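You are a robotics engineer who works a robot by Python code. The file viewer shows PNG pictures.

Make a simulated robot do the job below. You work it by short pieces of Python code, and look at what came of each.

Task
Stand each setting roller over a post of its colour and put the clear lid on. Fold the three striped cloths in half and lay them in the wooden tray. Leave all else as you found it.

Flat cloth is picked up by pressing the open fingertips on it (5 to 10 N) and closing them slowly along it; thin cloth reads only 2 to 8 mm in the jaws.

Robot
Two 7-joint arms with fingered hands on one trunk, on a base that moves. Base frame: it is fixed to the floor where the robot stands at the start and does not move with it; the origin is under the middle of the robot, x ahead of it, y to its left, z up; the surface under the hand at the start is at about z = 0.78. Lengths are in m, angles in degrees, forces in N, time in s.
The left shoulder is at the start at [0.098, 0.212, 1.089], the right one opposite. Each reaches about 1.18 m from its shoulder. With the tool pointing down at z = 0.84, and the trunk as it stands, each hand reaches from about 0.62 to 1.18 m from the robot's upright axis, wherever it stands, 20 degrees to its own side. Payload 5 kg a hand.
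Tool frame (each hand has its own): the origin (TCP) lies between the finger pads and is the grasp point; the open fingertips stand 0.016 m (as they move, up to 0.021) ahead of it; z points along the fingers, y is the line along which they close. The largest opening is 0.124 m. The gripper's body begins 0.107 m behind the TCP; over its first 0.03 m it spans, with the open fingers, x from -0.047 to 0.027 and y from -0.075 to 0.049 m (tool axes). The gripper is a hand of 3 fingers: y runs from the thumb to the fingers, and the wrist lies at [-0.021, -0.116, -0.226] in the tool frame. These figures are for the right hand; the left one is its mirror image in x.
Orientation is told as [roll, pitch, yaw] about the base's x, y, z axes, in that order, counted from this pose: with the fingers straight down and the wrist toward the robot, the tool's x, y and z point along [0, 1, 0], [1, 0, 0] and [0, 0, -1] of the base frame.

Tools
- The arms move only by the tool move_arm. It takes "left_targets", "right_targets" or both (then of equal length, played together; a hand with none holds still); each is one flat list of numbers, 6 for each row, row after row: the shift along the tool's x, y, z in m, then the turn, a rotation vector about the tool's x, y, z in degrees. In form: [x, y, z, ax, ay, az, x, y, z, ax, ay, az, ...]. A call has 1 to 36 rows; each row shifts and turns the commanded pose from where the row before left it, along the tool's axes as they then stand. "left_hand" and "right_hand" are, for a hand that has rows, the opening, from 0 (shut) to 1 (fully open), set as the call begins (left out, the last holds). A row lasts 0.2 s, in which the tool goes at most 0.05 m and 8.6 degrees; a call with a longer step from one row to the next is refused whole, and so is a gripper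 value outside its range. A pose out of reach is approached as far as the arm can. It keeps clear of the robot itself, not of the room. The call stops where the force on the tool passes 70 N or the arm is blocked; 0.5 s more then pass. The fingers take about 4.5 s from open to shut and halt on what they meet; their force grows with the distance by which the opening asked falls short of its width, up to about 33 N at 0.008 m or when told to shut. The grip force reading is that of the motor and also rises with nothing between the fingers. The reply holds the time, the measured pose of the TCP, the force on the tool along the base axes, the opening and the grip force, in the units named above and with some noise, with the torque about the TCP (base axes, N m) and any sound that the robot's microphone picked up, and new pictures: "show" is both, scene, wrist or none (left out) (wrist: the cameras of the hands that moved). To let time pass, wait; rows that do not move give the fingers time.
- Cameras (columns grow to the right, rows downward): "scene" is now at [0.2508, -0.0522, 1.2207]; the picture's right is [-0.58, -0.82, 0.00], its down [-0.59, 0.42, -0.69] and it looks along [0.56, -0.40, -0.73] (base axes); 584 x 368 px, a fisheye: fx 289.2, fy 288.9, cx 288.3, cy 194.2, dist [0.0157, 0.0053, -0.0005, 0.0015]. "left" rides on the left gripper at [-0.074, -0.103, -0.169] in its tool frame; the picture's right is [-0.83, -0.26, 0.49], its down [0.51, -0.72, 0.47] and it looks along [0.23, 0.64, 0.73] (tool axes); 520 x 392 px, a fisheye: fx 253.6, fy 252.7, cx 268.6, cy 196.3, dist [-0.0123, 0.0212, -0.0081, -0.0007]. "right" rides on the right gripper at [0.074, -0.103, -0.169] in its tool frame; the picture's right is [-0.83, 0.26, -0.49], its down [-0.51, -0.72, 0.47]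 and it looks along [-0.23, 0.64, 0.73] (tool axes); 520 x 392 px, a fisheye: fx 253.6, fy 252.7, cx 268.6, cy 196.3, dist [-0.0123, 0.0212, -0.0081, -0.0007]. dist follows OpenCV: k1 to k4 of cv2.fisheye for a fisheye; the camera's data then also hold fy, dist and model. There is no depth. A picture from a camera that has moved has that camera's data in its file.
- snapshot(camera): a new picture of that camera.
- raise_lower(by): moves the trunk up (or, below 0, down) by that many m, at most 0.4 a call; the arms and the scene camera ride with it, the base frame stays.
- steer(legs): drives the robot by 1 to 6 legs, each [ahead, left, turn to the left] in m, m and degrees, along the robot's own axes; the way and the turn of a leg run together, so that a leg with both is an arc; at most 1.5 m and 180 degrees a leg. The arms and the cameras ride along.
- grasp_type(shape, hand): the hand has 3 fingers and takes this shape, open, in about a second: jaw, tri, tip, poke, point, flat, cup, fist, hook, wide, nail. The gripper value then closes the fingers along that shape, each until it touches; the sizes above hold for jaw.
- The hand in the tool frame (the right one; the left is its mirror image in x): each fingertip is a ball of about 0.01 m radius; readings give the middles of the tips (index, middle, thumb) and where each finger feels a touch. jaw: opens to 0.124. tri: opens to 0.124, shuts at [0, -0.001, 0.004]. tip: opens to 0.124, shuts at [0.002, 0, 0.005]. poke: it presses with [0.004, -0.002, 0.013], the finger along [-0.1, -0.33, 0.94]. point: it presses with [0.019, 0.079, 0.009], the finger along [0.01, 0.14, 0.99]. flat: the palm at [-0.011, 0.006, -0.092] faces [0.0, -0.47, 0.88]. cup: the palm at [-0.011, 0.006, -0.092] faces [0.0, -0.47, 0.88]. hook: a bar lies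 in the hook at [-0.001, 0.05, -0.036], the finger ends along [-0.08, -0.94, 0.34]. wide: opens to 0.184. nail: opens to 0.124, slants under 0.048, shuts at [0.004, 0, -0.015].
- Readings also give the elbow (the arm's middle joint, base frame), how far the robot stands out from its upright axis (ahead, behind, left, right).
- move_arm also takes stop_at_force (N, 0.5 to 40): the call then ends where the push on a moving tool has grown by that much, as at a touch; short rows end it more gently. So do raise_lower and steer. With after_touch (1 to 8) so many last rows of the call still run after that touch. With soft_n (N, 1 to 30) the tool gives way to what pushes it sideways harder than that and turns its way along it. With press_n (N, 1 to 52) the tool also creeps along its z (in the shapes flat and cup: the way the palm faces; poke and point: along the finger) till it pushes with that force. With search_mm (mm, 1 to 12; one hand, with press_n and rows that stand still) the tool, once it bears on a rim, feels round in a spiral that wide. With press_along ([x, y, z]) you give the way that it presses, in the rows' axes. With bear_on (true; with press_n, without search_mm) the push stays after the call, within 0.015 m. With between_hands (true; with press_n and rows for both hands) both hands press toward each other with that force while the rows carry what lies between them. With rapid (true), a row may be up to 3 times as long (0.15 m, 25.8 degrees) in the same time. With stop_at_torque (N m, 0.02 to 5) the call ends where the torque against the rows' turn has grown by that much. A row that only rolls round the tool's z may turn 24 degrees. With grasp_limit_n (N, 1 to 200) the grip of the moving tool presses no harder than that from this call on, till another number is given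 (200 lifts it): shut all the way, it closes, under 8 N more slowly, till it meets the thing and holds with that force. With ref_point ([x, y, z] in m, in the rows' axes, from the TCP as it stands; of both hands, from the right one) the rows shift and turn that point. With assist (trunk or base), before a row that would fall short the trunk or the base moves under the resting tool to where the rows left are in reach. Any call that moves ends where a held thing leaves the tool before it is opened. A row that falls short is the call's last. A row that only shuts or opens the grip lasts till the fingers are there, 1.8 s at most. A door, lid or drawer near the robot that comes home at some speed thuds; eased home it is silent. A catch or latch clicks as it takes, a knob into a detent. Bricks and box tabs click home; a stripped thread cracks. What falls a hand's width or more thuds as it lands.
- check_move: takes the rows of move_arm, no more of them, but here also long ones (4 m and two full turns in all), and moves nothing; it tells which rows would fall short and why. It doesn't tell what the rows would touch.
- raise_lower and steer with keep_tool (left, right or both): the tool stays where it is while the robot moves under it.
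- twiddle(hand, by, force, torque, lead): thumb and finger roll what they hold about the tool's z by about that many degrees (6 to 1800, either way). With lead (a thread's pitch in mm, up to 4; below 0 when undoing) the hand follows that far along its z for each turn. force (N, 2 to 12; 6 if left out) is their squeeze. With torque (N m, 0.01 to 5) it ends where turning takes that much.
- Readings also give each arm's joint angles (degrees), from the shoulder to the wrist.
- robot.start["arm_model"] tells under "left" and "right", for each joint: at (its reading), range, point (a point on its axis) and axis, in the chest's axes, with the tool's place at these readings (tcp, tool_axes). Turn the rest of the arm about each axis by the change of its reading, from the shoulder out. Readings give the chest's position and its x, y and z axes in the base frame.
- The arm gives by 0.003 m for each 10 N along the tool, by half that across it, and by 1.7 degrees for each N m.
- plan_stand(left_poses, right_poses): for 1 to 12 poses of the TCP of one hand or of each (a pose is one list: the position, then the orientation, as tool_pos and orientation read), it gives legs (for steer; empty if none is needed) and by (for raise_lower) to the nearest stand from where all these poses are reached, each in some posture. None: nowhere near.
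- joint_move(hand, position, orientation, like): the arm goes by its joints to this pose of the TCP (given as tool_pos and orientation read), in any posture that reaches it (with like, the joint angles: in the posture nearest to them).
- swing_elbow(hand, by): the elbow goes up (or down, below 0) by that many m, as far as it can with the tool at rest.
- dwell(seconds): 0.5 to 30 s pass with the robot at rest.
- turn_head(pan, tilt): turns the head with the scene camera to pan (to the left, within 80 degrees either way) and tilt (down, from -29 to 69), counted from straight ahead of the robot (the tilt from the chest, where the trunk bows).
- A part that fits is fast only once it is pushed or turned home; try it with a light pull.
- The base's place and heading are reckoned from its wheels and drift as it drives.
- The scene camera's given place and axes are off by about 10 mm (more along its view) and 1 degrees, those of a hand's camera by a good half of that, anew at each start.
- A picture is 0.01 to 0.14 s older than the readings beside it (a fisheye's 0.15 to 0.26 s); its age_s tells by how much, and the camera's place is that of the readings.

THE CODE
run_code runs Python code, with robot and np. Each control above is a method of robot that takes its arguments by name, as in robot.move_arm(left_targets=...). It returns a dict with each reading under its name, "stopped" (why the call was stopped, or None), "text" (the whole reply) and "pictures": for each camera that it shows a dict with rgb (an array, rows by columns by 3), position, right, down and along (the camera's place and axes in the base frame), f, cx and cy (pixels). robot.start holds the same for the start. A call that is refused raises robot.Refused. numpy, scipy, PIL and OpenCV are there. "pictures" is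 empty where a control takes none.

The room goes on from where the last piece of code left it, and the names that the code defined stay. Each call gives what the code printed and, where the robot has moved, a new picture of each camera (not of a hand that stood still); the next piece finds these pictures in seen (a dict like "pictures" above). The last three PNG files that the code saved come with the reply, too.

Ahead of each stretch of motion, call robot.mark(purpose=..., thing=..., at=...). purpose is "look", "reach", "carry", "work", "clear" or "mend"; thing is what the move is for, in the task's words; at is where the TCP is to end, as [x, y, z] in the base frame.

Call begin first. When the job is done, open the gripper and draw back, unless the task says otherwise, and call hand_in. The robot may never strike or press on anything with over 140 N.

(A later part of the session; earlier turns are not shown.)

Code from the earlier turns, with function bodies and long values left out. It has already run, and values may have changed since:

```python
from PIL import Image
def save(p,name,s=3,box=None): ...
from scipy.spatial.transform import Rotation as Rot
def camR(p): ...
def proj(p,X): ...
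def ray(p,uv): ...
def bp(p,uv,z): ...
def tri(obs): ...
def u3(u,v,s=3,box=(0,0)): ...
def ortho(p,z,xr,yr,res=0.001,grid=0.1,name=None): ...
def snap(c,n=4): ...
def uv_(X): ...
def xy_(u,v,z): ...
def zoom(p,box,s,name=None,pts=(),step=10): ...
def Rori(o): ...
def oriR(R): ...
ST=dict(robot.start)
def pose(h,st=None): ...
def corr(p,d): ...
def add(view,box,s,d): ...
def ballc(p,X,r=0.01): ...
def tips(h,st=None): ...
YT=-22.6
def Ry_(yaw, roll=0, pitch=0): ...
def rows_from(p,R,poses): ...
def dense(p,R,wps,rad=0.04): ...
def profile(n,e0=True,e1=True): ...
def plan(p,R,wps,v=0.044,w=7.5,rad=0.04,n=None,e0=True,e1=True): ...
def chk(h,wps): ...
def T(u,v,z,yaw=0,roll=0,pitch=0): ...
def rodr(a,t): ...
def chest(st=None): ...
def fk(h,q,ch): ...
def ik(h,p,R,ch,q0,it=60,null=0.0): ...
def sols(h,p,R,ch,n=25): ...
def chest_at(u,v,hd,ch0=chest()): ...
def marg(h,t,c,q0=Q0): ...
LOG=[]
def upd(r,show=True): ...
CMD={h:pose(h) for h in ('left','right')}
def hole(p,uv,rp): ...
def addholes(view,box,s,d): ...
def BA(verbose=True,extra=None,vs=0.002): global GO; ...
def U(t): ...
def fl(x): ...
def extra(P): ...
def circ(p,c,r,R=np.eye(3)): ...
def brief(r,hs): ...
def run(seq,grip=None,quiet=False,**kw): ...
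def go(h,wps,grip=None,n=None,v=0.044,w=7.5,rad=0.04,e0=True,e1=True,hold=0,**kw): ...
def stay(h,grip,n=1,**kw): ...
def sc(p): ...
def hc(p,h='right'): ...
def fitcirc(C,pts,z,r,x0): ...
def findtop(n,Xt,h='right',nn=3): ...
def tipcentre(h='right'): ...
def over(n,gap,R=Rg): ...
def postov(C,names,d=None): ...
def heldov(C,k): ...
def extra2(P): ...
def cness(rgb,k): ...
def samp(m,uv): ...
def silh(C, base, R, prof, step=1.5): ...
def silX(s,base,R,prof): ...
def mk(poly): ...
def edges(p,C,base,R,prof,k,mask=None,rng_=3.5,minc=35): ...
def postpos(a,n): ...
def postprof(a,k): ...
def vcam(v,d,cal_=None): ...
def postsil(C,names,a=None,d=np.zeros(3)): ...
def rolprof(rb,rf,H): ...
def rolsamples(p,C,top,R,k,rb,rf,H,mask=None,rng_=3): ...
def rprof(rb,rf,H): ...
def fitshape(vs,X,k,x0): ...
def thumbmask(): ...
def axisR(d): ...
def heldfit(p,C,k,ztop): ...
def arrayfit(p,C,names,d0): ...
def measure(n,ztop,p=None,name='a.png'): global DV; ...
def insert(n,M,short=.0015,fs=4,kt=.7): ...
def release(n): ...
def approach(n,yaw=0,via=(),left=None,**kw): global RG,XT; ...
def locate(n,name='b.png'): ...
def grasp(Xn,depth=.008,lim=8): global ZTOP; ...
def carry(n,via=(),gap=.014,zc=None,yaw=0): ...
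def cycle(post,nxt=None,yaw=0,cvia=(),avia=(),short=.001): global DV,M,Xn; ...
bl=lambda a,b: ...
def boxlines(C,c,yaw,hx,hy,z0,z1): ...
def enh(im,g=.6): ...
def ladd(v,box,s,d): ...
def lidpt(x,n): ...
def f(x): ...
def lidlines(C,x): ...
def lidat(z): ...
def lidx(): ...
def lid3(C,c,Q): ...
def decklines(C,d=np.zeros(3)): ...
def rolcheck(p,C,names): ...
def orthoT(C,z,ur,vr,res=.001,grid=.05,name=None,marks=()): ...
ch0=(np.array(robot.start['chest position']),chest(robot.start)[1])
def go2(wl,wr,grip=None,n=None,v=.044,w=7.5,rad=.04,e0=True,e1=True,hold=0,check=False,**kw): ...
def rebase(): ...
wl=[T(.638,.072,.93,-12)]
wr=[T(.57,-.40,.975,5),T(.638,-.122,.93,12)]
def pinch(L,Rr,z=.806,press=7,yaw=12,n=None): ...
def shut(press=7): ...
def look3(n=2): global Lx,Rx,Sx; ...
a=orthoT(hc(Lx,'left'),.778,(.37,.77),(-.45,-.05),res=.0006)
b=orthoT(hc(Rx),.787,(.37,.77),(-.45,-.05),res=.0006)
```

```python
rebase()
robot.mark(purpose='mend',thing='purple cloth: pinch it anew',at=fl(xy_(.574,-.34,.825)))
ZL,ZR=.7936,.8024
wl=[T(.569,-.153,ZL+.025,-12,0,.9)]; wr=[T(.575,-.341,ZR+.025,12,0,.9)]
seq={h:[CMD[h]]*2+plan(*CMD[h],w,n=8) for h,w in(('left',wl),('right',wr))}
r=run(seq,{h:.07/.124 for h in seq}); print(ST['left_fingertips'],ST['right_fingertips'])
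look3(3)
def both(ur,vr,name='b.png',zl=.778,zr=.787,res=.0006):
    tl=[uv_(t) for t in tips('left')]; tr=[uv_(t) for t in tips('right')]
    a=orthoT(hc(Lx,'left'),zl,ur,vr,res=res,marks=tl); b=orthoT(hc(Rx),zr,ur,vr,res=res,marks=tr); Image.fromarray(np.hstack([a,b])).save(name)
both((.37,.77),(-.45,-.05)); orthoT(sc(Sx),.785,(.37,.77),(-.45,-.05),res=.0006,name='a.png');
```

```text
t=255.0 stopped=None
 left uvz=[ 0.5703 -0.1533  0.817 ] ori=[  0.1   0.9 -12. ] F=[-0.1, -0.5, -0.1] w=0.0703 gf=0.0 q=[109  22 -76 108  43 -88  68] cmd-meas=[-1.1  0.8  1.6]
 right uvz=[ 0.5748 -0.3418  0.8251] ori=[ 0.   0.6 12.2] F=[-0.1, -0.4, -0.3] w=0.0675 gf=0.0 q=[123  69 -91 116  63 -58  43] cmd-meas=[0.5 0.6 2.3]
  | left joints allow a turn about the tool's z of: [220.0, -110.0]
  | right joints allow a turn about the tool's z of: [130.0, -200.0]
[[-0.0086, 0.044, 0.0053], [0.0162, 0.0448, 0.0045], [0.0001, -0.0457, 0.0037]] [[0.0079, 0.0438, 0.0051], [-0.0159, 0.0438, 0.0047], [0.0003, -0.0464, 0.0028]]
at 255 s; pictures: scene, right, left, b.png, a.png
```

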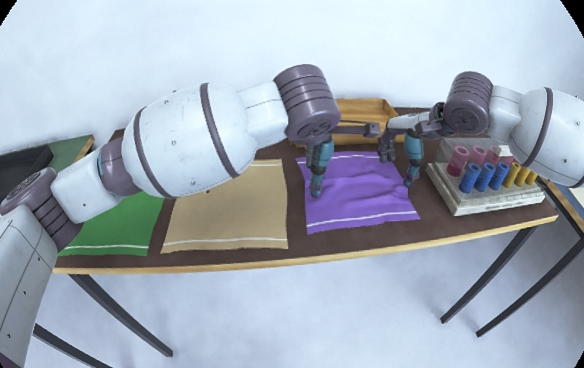

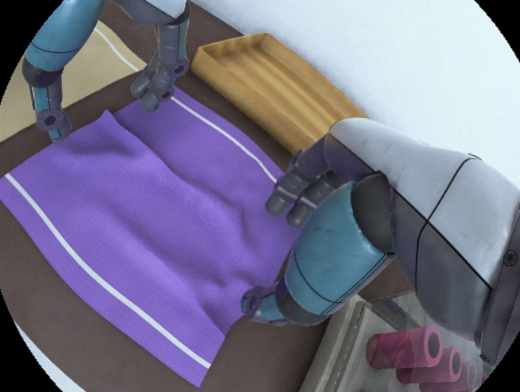

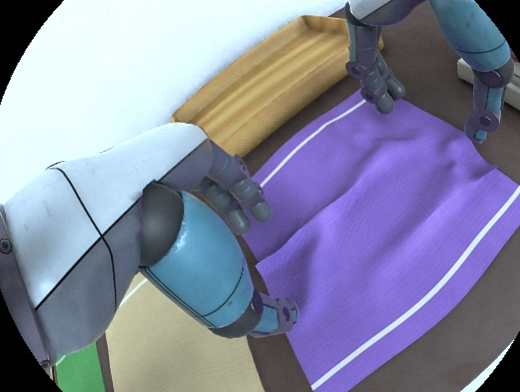

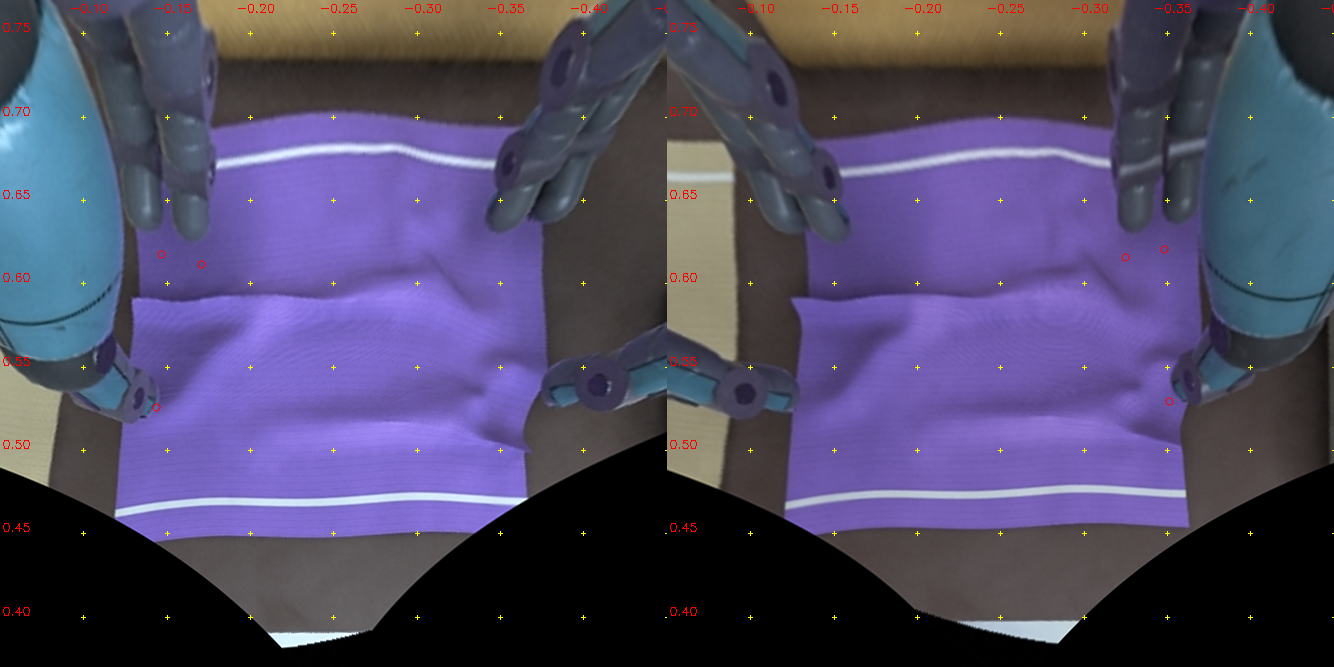

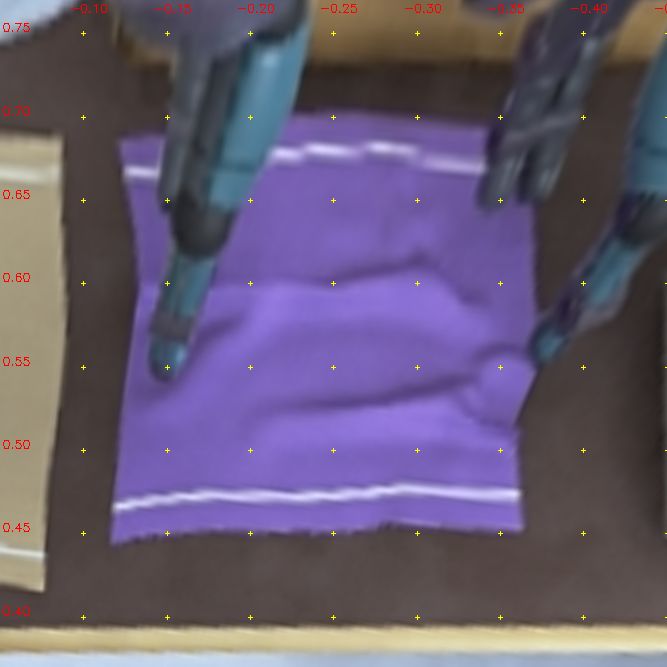

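```python
robot.mark(purpose='mend',thing='purple cloth: pinch it anew at the middle line',at=fl(xy_(.568,-.337,ZR)))
go2([T(.568,-.153,ZL+.004,-12,0,.9)],[T(.568,-.337,ZR+.004,12,0,.9)],n=3,quiet=True)
r=run({h:[CMD[h]]*6 for h in CMD},press_n=8)
```

```text
t=257.5 stopped=None
 left uvz=[ 0.5688 -0.1534  0.7928] ori=[  0.2   0.1 -12. ] F=[0.3, -0.5, 8.1] w=0.0703 gf=0.0 q=[108  23 -78 109  41 -87  69] cmd-meas=[0. 0. 0.]
 right uvz=[ 0.5678 -0.3383  0.8017] ori=[-0.2 -0.3 12. ] F=[-0.4, -1.5, 8.3] w=0.0695 gf=0.1 q=[121  69 -92 118  59 -57  46] cmd-meas=[0. 0. 0.]
  | left_mean force: [0.2, -0.42, 5.72]
  | right_mean force: [-0.39, -1.05, 5.57]
  | left joints allow a turn about the tool's z of: [230.0, -110.0]
  | right joints allow a turn about the tool's z of: [130.0, -200.0]
at 258 s; pictures: scene, right, left
```

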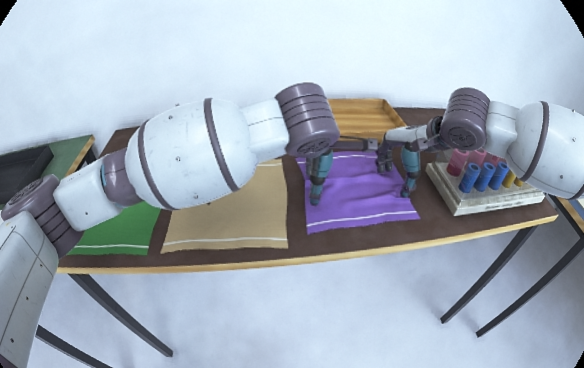

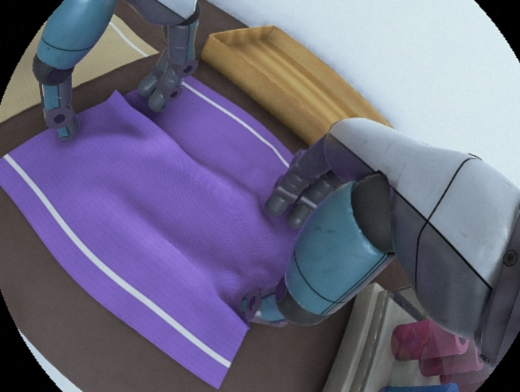

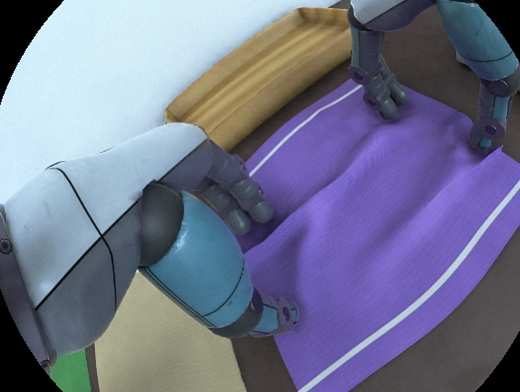

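```python
import re
def cop(h,st=None):
    st=st or ST; P,R=pose(h,st); F=R.T@np.array(st[h+'_ft_force']); Tq=R.T@np.array(st[h+'_torque'])
    # r x F = T with r=(x,y,0.015)
    return np.array([(0.015*F[0]-Tq[1])/F[2],(Tq[0]+0.015*F[1])/F[2]]).round(3),F.round(1)
for h in CMD: print(h,ST[h+'_torque'],cop(h),ST[h+'_fingertips'])
for t in LOG[-6:]:
    print([l for l in t.split('\n') if re.match(r'clock|\w+_(ft_force|torque|orientation|touch)',l)])
```

```text
left [-0.05, -0.32, 0.0] (array([0.018, 0.035]), array([-0.2,  0.5, -8.1])) [[-0.009, 0.0449, 0.0058], [0.016, 0.0451, 0.0048], [0.0001, -0.0457, 0.0037]]
right [-0.09, -0.37, 0.02] (array([0.   , 0.046]), array([-1.6, -0.1, -8.3])) [[0.0097, 0.0443, 0.0049], [-0.0159, 0.0438, 0.0047], [0.0003, -0.0464, 0.0028]]
['clock: 244.4', 'left_orientation: [0.2, -1.3, -34.6]', 'left_ft_force: [0.0, -0.3, 0.0]', 'left_torque: [0.04, 0.01, 0.01]', 'right_orientation: [-0.1, -1.3, -10.5]', 'right_ft_force: [-0.1, -0.6, -0.5]', 'right_torque: [0.1, -0.06, 0.06]']
['clock: 246.0', 'left_orientation: [0.1, -1.1, -34.6]', 'left_ft_force: [0.0, 0.2, 7.6]', 'left_torque: [0.22, 0.3, -0.01]', 'left_touch: [-, -, [-0.0049, -0.0417, 0.0161]]', 'right_orientation: [-0.1, -1.1, -10.5]', 'right_ft_force: [-0.2, -1.2, 7.4]', 'right_torque: [0.13, 0.24, 0.07]', 'right_touch: [-, -, [0.0039, -0.04, 0.0154]]']
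['clock: 249.1', 'left_orientation: [0.1, -1.1, -34.7]', 'left_ft_force: [-2.1, 0.5, 3.0]', 'left_torque: [0.08, 0.06, 0.01]', 'right_orientation: [0.0, -0.8, -10.5]', 'right_ft_force: [-0.6, 0.6, 1.3]', 'right_torque: [0.02, -0.03, 0.01]']
['clock: 255.0', 'left_orientation: [0.1, 0.9, -34.6]', 'left_ft_force: [-0.1, -0.5, -0.1]', 'left_torque: [0.07, -0.01, 0.02]', 'right_orientation: [0.0, 0.6, -10.4]', 'right_ft_force: [-0.1, -0.4, -0.3]', 'right_torque: [0.07, -0.05, 0.04]']
['clock: 256.1', 'left_orientation: [0.1, 0.9, -34.6]', 'left_ft_force: [0.0, -0.5, -0.1]', 'left_torque: [0.08, 0.01, 0.01]', 'right_orientation: [0.0, 0.6, -10.4]', 'right_ft_force: [-0.1, -0.4, -0.4]', 'right_torque: [0.07, -0.06, 0.05]']
['clock: 257.5', 'left_orientation: [0.2, 0.1, -34.6]', 'left_ft_force: [0.3, -0.5, 8.1]', 'left_torque: [-0.05, -0.32, 0.0]', 'right_orientation: [-0.2, -0.3, -10.6]', 'right_ft_force: [-0.4, -1.5, 8.3]', 'right_torque: [-0.09, -0.37, 0.02]']
at 258 s; pictures: none, as the robot has not moved
```

```python
def tilt(dl,dr,press=8,n=3):
    a={h+'_targets':[0,0,0,float(d),0,0]+[0.]*6*(n-1) for h,d in(('left',dl),('right',dr))}
    r=upd(robot.move_arm(**a,press_n=press),False); rebase(); brief(r,['left','right'])
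    for h in CMD: print(h,cop(h))
# check the sign: a turn about the tool's x
print(oriR(Ry_(YT)@Rot.from_rotvec([np.radians(1),0,0]).as_matrix()))
sg=-np.sign(oriR(Ry_(YT)@Rot.from_rotvec([np.radians(1),0,0]).as_matrix())[1])
tilt(sg*.9,sg*1.0)
```

```text
[ 1.59027734e-15  1.00000000e+00 -2.26000000e+01]
t=258.7 stopped=None
 left uvz=[ 0.5684 -0.1534  0.793 ] ori=[  0.3  -0.4 -12. ] F=[0.3, -0.5, 6.5] w=0.0698 gf=0.1 q=[108  23 -78 109  40 -87  69] cmd-meas=[0. 0. 0.]
 right uvz=[ 0.5674 -0.3381  0.8015] ori=[-0.3 -0.7 11.9] F=[-1.2, -1.4, 8.7] w=0.0698 gf=0.1 q=[120  69 -92 118  59 -56  46] cmd-meas=[0. 0. 0.]
  | left_mean force: [0.15, -0.3, 7.84]
  | right_mean force: [-0.73, -1.52, 8.5]
  | right_touch: [-, -, [0.0049, -0.052, 0.016]]
  | left joints allow a turn about the tool's z of: [230.0, -110.0]
  | right joints allow a turn about the tool's z of: [130.0, -200.0]
left (array([0.015, 0.009]), array([-0.2,  0.6, -6.5]))
right (array([-0.003,  0.039]), array([-1.6, -0.8, -8.7]))
at 259 s; pictures: scene
```

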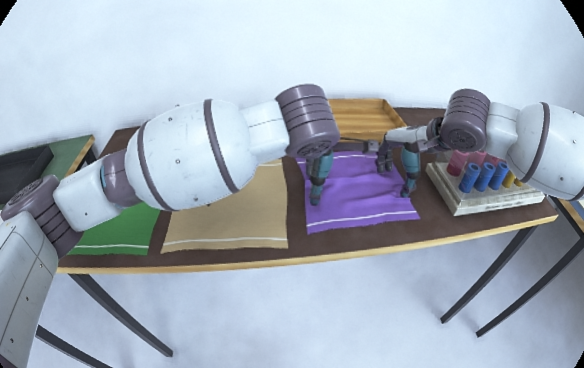

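```python
robot.mark(purpose='work',thing='pinch up the purple cloth at its middle line',at=fl(pose('right')[0]))
a={'left_targets':[0.]*6*9,'right_targets':[0,0,0,float(sg*.4),0,0]+[0.]*6*8}
r=upd(robot.move_arm(**a,left_hand=.022/.124,right_hand=.022/.124,press_n=8,grasp_limit_n=200),False); rebase(); brief(r,['left','right'])
for h in CMD: print(h,cop(h),ST[h+'_fingertips'])
look3(2)
def side(name='a.png',s=2.5): Image.fromarray(np.hstack([zoom(Lx,(180,40,520,392),s),zoom(Rx,(0,40,340,392),s)])).save(name)
side()
```

```text
t=261.0 stopped=None
 left uvz=[ 0.5686 -0.1533  0.792 ] ori=[ -0.1  -0.4 -11.9] F=[1.4, -2.3, 11.3] w=0.0103 gf=1.9 q=[108  23 -78 109  40 -86  69] cmd-meas=[0. 0. 0.]
 right uvz=[ 0.5676 -0.3365  0.8012] ori=[ 0.3 -1.  11.9] F=[1.8, 0.1, 10.9] w=0.0152 gf=4.8 q=[120  69 -91 118  59 -56  46] cmd-meas=[0. 0. 0.]
  | left_mean force: [0.61, -1.14, 7.43]
  | right_mean force: [0.19, -0.52, 7.49]
  | left joints allow a turn about the tool's z of: [230.0, -110.0]
  | right joints allow a turn about the tool's z of: [130.0, -200.0]
left (array([-0.003, -0.001]), array([ -1.1,   2.5, -11.3])) [[-0.0083, 0.0066, 0.0043], [0.0155, 0.0166, 0.0042], [0.0003, -0.0101, 0.0021]]
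right (array([0.014, 0.006]), array([  0.5,   1.9, -10.9])) [[0.0078, 0.0088, 0.0041], [-0.0153, 0.0241, 0.0031], [0.0001, -0.01, 0.0015]]
at 261 s; pictures: scene, right, left, a.png
```

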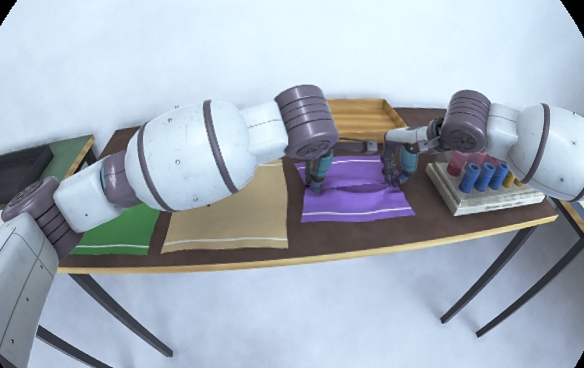

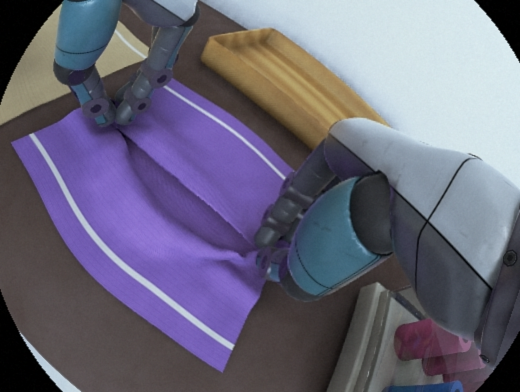

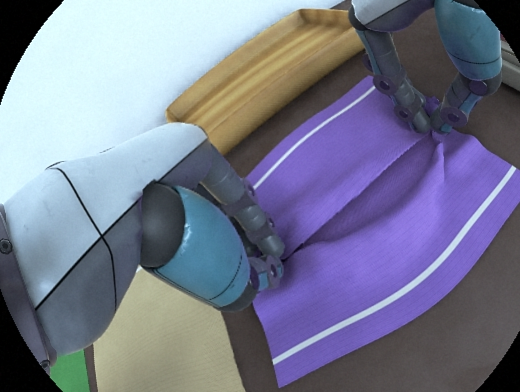

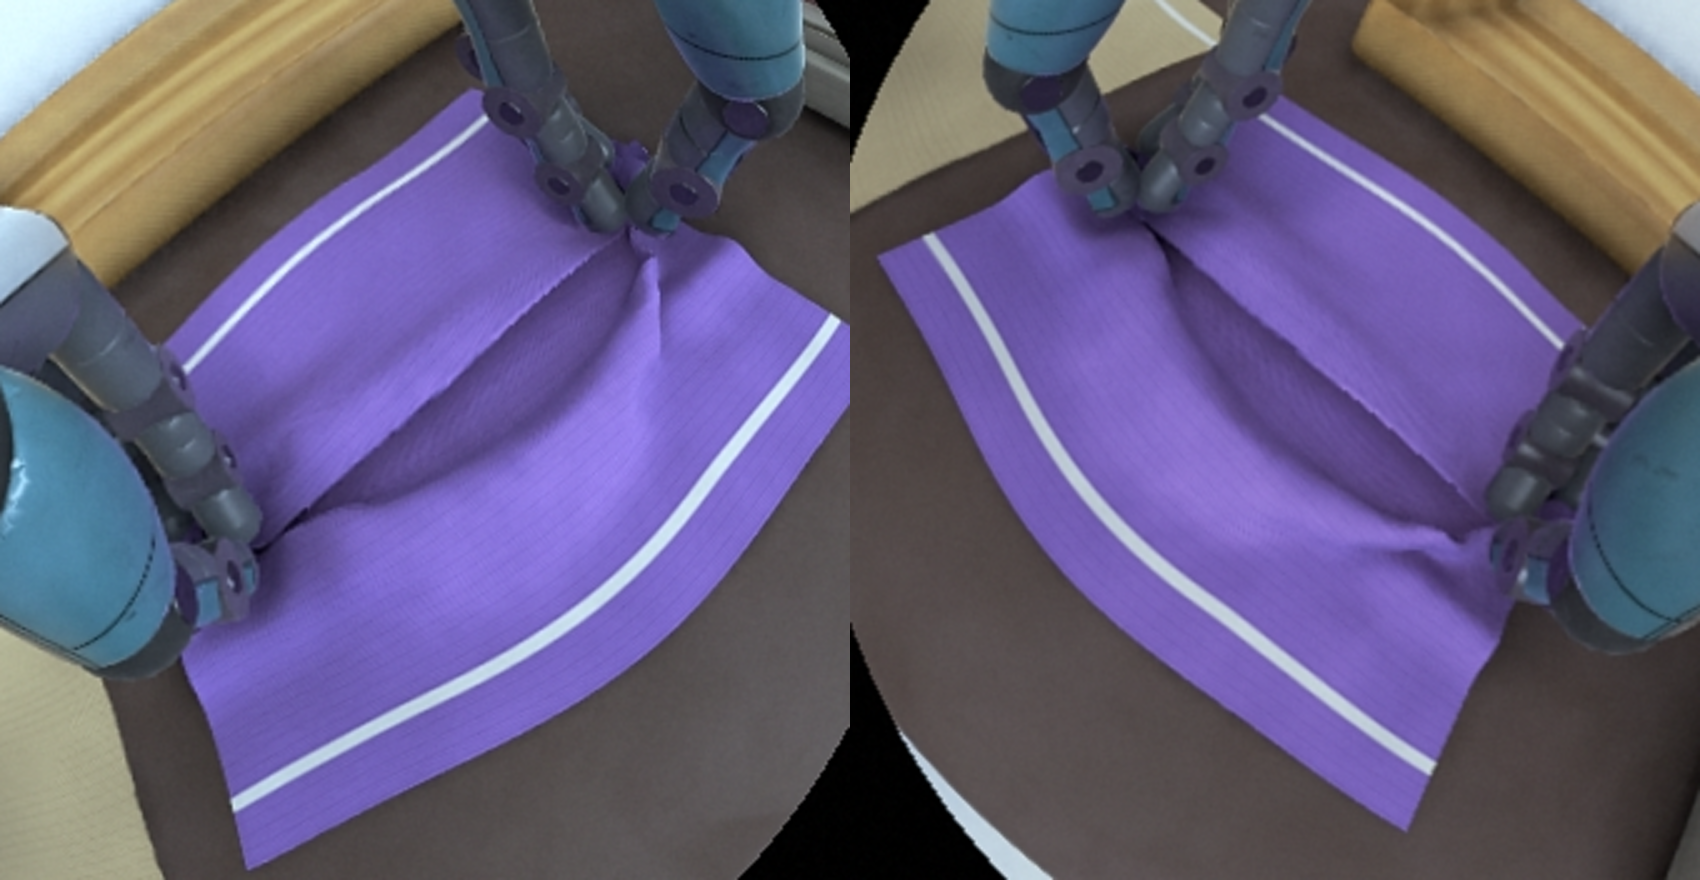

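```python
look3(4); both((.37,.77),(-.45,-.05))
Image.fromarray(np.vstack([np.hstack([zoom(Lx,(390,75,480,165),7),zoom(Rx,(70,75,160,165),7)]),np.hstack([zoom(Lx,(225,215,315,305),7),zoom(Rx,(215,215,305,305),7)])])).save('a.png')
zoom(Sx,(285,135,435,235),8,'c.png');
```

```text
at 261 s; pictures: b.png, a.png, c.png
```

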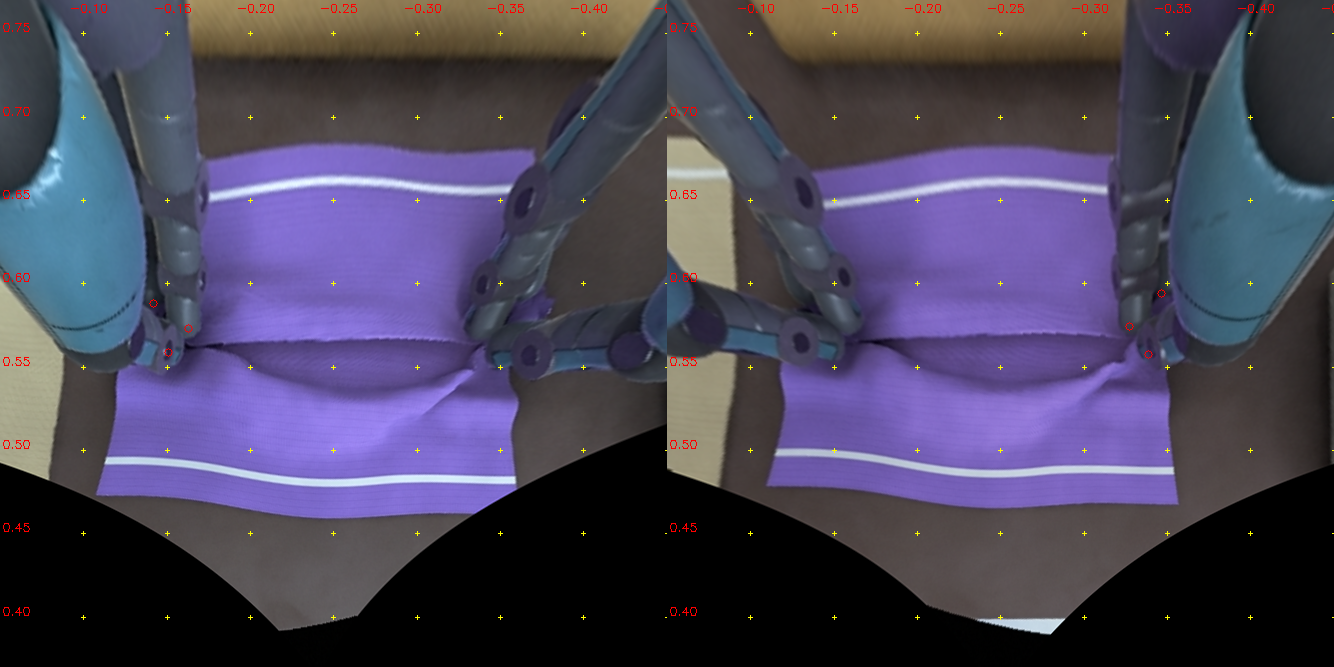

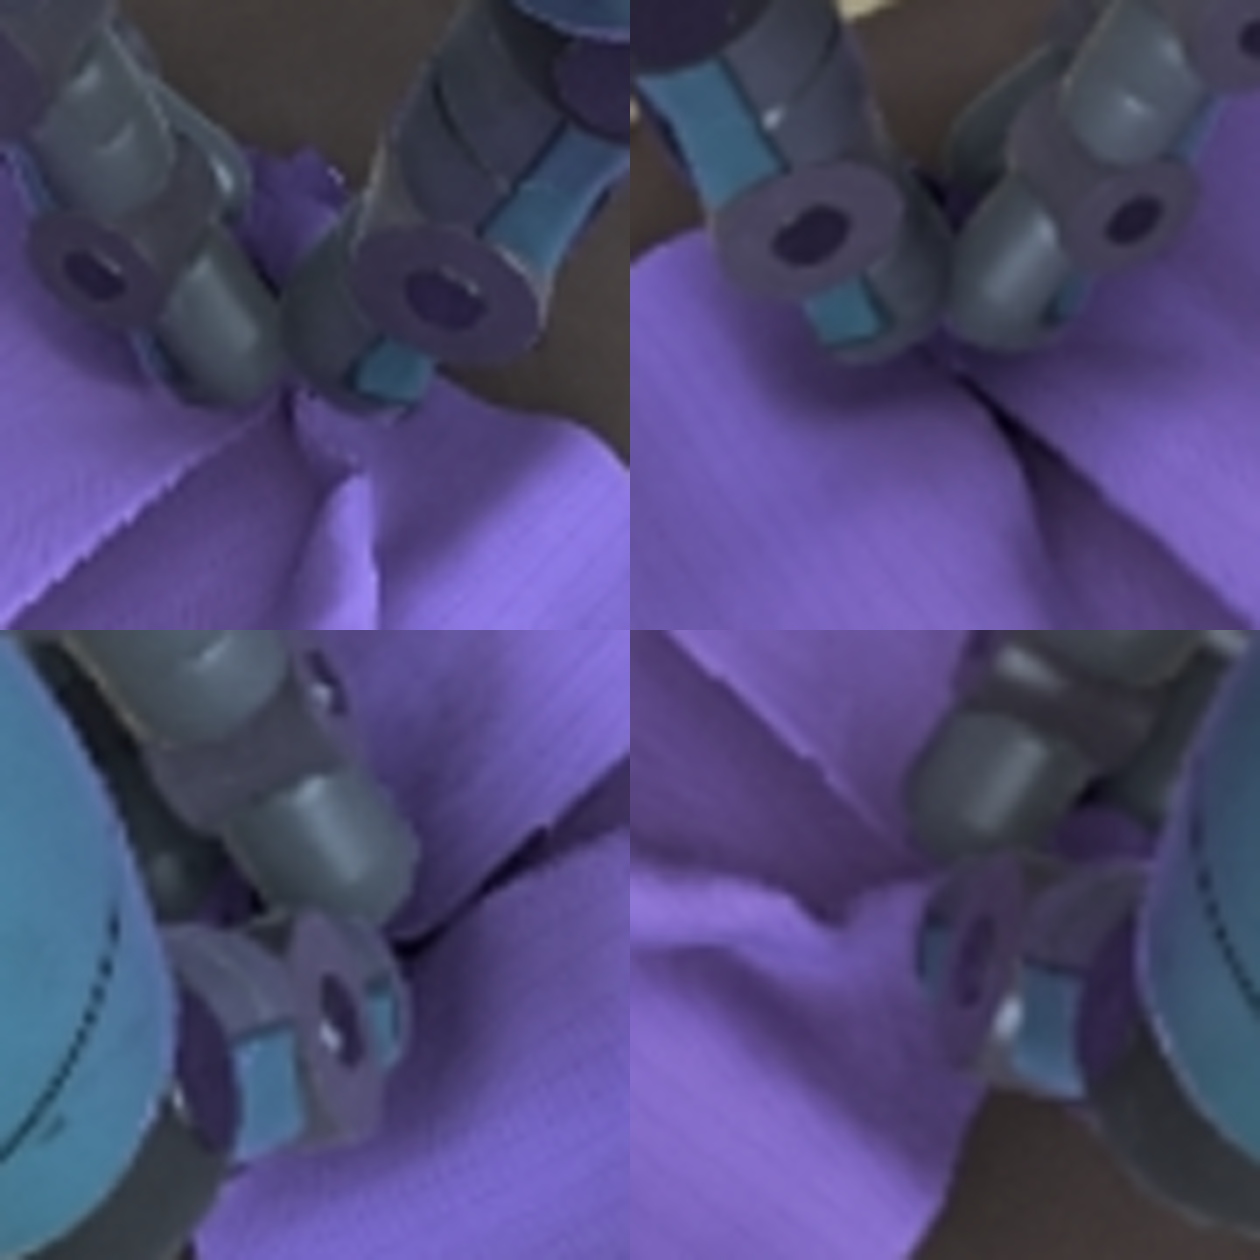

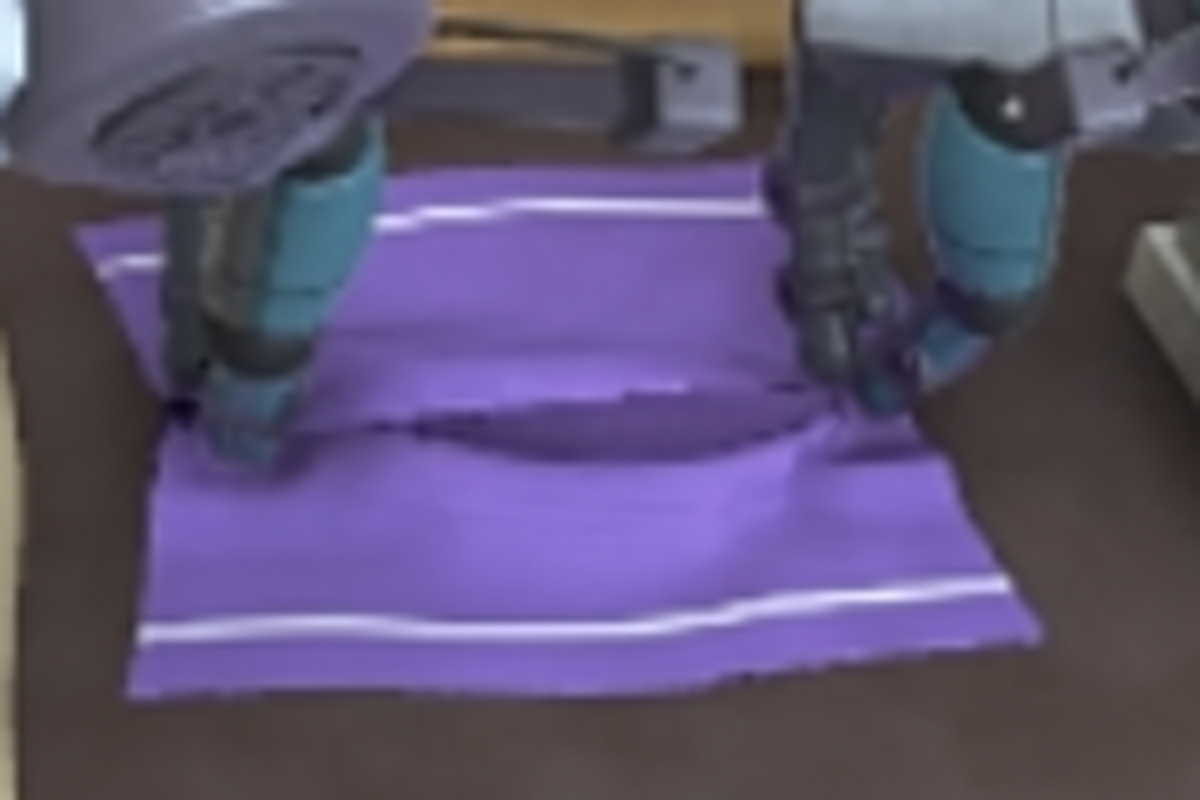

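```python
r=run({h:[CMD[h]]*3 for h in CMD},{h:0. for h in CMD},press_n=5,grasp_limit_n=15)
print(ST['left_fingertips'],ST['right_fingertips'])
rebase()
robot.mark(purpose='work',thing='lift the purple cloth at its middle so that it folds in half',at=fl(pose('right')[0]+[0,0,.15]))
go2([(CMD['left'][0]+xy_(0,.002,.05),CMD['left'][1])],[(CMD['right'][0]+xy_(0,-.002,.05),CMD['right'][1])],n=6)
print(ST['left_fingertips'],ST['right_fingertips'])
look3(2); side(); zoom(Sx,(285,115,445,235),7,'c.png');
```

```text
t=262.5 stopped=None
 left uvz=[ 0.5693 -0.1532  0.7923] ori=[  0.1  -0.1 -11.9] F=[1.6, -1.3, 5.6] w=0.0040 gf=14.9 q=[108  23 -78 109  40 -87  69] cmd-meas=[0. 0. 0.]
 right uvz=[ 0.5675 -0.337   0.8015] ori=[ 0.2 -0.8 11.9] F=[1.6, 1.0, 5.9] w=0.0110 gf=15.4 q=[120  69 -91 118  59 -56  46] cmd-meas=[0. 0. 0.]
  | left_mean force: [2.31, -0.49, 6.23]
  | right_mean force: [1.5, -0.28, 6.45]
  | left joints allow a turn about the tool's z of: [230.0, -110.0]
  | right joints allow a turn about the tool's z of: [130.0, -200.0]
[[-0.0082, 0.005, 0.0033], [0.0148, 0.011, 0.0034], [0.0007, -0.0068, 0.0004]] [[0.0086, 0.0068, 0.0039], [-0.0153, 0.0197, 0.0025], [-0.0005, -0.0109, 0.0021]]
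t=264.2 stopped=stopped in row 6 (right hand): the held thing left the tool; the commanded pose is now the measured one
 left uvz=[ 0.5687 -0.1506  0.8397] ori=[  0.2   0.1 -12. ] F=[-0.2, -0.4, -0.4] w=0.0000 gf=15.6 q=[110  23 -75 110  44 -90  68] cmd-meas=[0. 0. 0.]
 right uvz=[ 0.568  -0.3398  0.8489] ori=[ 0.1 -0.6 12. ] F=[0.0, -0.4, -0.3] w=0.0015 gf=0.0 q=[123  70 -88 118  64 -60  43] cmd-meas=[0. 0. 0.]
  | left joints allow a turn about the tool's z of: [230.0, -110.0]
  | right joints allow a turn about the tool's z of: [130.0, -200.0]
  | stopped in row 6 (right hand): the held thing left the tool; the commanded pose is now the measured one
[[-0.0098, 0.003, 0.0048], [0.0162, 0.0089, 0.0033], [0.0002, -0.0069, 0.0018]] [[0.0089, 0.0035, 0.0051], [-0.0146, 0.0174, 0.0037], [-0.0036, -0.0069, 0.0015]]
at 264 s; pictures: scene, right, left, a.png, c.png
```

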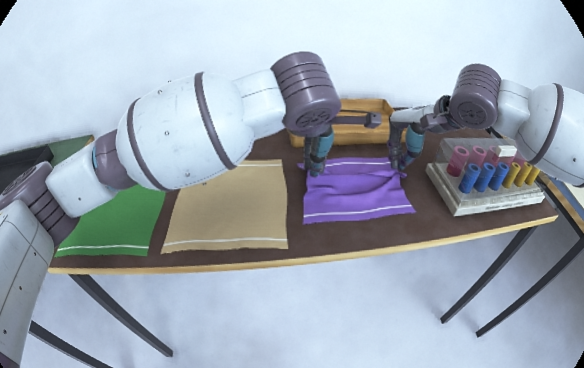

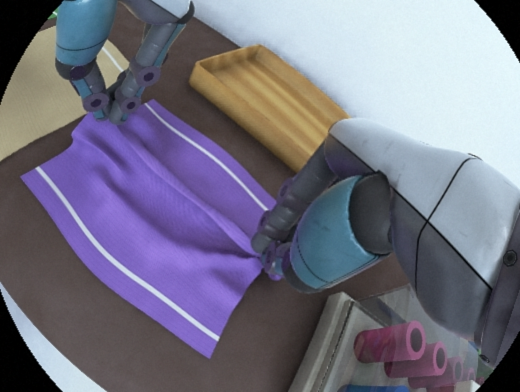

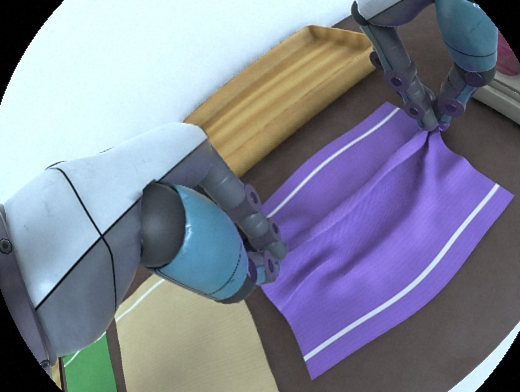

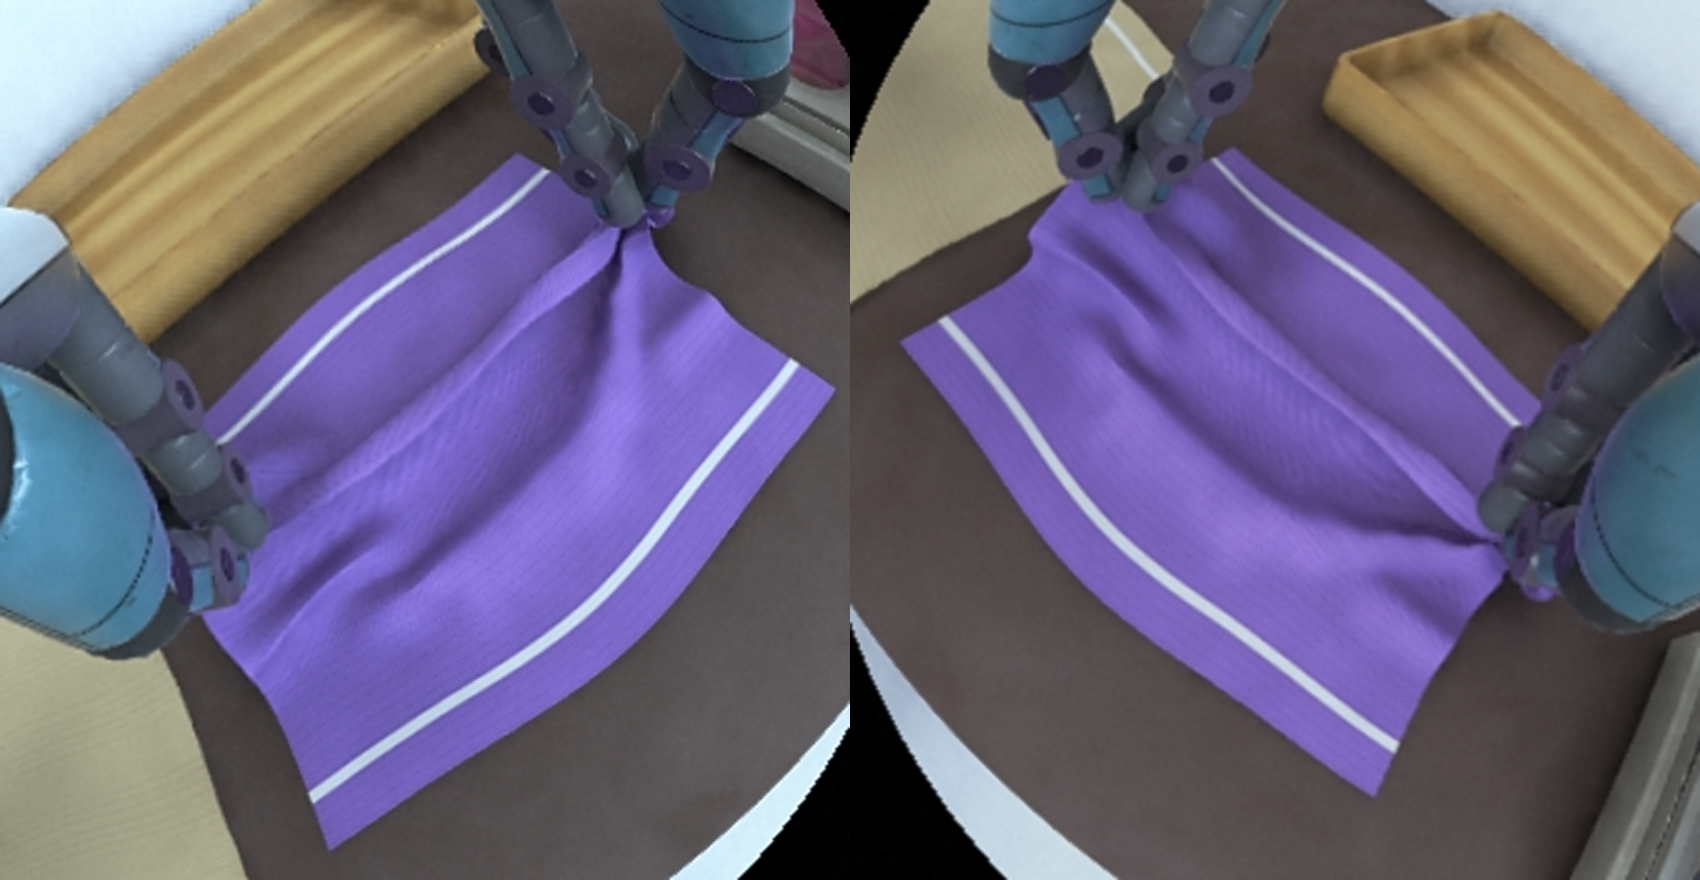

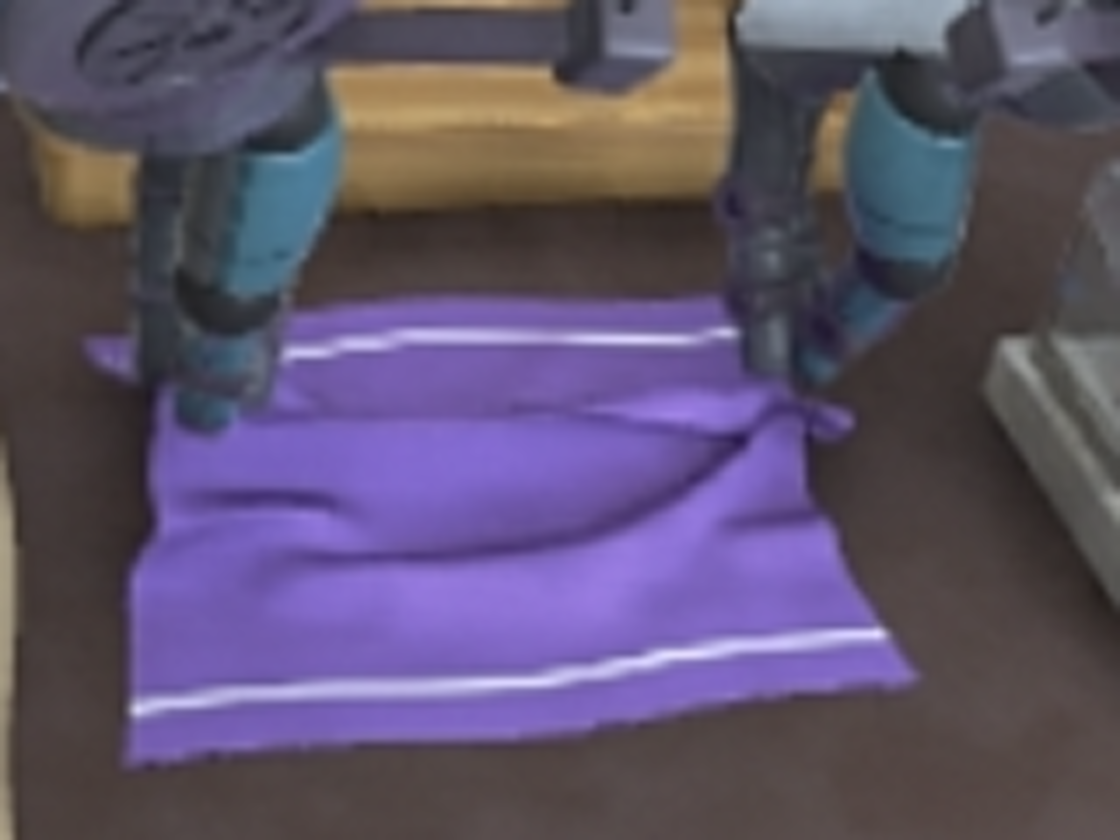

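```python
ql,qr=ST['left_joint angles'],ST['right_joint angles']
for u,v in [(-.16,-.04),(-.22,-.04),(-.26,-.04),(-.26,-.1),(-.3,-.08)]:
    c=chest_at(u,v,0,ch0); o={}
    for n,(uu,vv,z,pt) in dict(g=(.39,.325,.78,-40),b=(.39,.047,.78,-40),p=(.39,-.24,.78,-40),pU=(.45,-.24,.92,-40),gH=(.66,.32,1.08,-40),bH=(.66,.04,1.08,-40),tH=(.76,-.288,1.07,-40),tL=(.9,-.288,.92,-40),tE=(.79,-.288,.825,-10)).items():
        o[n]=(marg('left',T(uu,vv+.1,z,-10,0,pt),c,ql),marg('right',T(uu,vv-.1,z,10,0,pt),c,qr))
    print(u,v,o)
c=chest_at(-.26,-.06,0,ch0)
for nm,vv in (('p',-.24),('b',.047),('g',.325)):
    for h,s,q0 in (('left',1,ql),('right',-1,qr)):
        q,e,mg,el=ik(h,*T(.39,vv+s*.1,.78,-s*10,0,-40),c,q0); print(nm,h,q.round(0),round(e,4),round(mg),U(el))
def P6(t): return fl(t[0])+fl(oriR(t[1]))
keys2=[(.39,.325,.78,-40),(.39,.047,.78,-40),(.39,-.24,.78,-40),(.66,.32,1.08,-40),(.76,-.288,1.07,-40),(.9,-.288,.92,-40),(.79,-.288,.825,-10)]
r=robot.plan_stand(left_poses=[P6(T(a,b+.1,z,-10,0,p)) for a,b,z,p in keys2],right_poses=[P6(T(a,b-.1,z,10,0,p)) for a,b,z,p in keys2]); print(r['text'])
```

```text
-0.16 -0.04 {'g': (12, 21), 'b': (-74, -25), 'p': (6, -20), 'pU': (4, -43), 'gH': (35, 29), 'bH': (21, 23), 'tH': (39, 41), 'tL': (32, 61), 'tE': (34, 60)}
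-0.22 -0.04 {'g': (17, 22), 'b': (0, 3), 'p': (11, 4), 'pU': (11, 4), 'gH': (43, 29), 'bH': (30, 32), 'tH': (36, 52), 'tL': (27, 57), 'tE': (29, 59)}
-0.26 -0.04 {'g': (20, 24), 'b': (5, 8), 'p': (15, 8), 'pU': (15, 9), 'gH': (49, 28), 'bH': (36, 39), 'tH': (34, 54), 'tL': (21, 49), 'tE': (24, 58)}
-0.26 -0.1 {'g': (23, 22), 'b': (6, 11), 'p': (11, 6), 'pU': (11, 6), 'gH': (55, 21), 'bH': (37, 41), 'tH': (40, 54), 'tL': (28, 53), 'tE': (31, 58)}
-0.3 -0.08 {'g': (28, 25), 'b': (10, 14), 'p': (16, 11), 'pU': (18, 13), 'gH': (60, 21), 'bH': (44, 47), 'tH': (35, 53), 'tL': (17, 37), 'tE': (23, 50)}
p left [ 98.  30. -95. 131. -18. -91.  88.] 0.0 13 [0.218 0.361 0.882]
p right [ 95.  82. -92. 137. -27. -48. 104.] 0.0 7 [-0.075 -0.74   1.035]
b left [ 85.  73. -81. 139. -22. -57.  94.] 0.0 5 [-0.024  0.598  0.977]
b right [ 99.  41. -96. 135. -18. -86.  91.] 0.0 9 [ 0.18  -0.556  0.909]
g left [103.  98. -99. 122. -56. -22. 137.] 0.0 22 [-0.194  0.63   1.097]
g right [ 106.    3. -100.  111.   -9.  -99.   95.] 0.0 16 [ 0.286 -0.261  0.915]
legs: [[0.15, 0.0, 0.0]]
by: 0.2
at 264 s; pictures: scene
```

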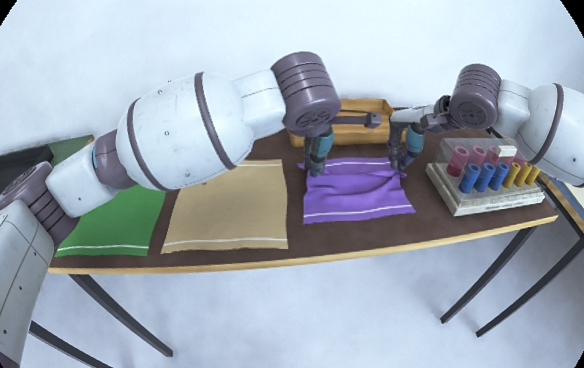

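```python
rebase()
robot.mark(purpose='mend',thing='purple cloth: let it down and take its near hem instead',at=fl(xy_(.46,-.325,.84)))
wl=[T(.56,-.151,.825,-12,0,0),T(.47,-.15,.835,-10,0,3)]; wr=[T(.56,-.34,.83,12,0,0),T(.47,-.33,.843,10,0,3)]
seq={h:plan(*CMD[h],w[:1],n=5)+plan(*w[0],w[1:],n=7) for h,w in(('left',wl),('right',wr))}
r=run(seq,{h:.068/.124 for h in seq},grasp_limit_n=200)
r=upd(robot.raise_lower(by=.12,keep_tool='both'),False); rebase(); brief(r,['left','right']); print(chest(),U(chest()[0]),ST['trunk travel left (down, up)'],ST['head pan, tilt'])
look3(3); both((.33,.73),(-.45,-.05))
```

```text
t=267.1 stopped=None
 left uvz=[ 0.4697 -0.1498  0.835 ] ori=[  0.1   3.  -10. ] F=[0.0, -0.6, -0.2] w=0.0655 gf=0.0 q=[108  23 -76 121  45 -99  78] cmd-meas=[ 0.2 -0.3  0. ]
 right uvz=[ 0.4701 -0.3303  0.8433] ori=[-0.2  2.8 10.2] F=[-0.2, -0.4, -0.1] w=0.0650 gf=0.0 q=[121  76 -86 131  62 -66  50] cmd-meas=[-0.   0.3 -0.3]
  | left joints allow a turn about the tool's z of: [240.0, -90.0]
  | right joints allow a turn about the tool's z of: [120.0, -220.0]
t=269.5 stopped=None
 left uvz=[ 0.4696 -0.1506  0.8333] ori=[  0.1   3.1 -10.1] F=[-0.2, -0.2, 0.0] w=0.0655 gf=0.0 q=[ 97  24 -84 116  36 -89  78] cmd-meas=[0. 0. 0.]
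 right uvz=[ 0.4694 -0.3302  0.8417] ori=[-0.1  3.  10.1] F=[0.0, -0.3, -0.2] w=0.0650 gf=0.0 q=[110  72 -97 126  49 -56  56] cmd-meas=[0. 0. 0.]
(array([-0.1081, -0.0032,  1.2139]), array([[ 8.01513993e-01,  3.83879269e-01,  4.58488851e-01],
       [-3.33216089e-01,  9.23383293e-01, -1.90605171e-01],
       [-4.96530319e-01, -3.15015885e-06,  8.68019379e-01]])) [-0.099 -0.044  1.214] [-0.398, 0.165] [-5.9, 45.0]
at 270 s; pictures: scene, right, left, b.png
```

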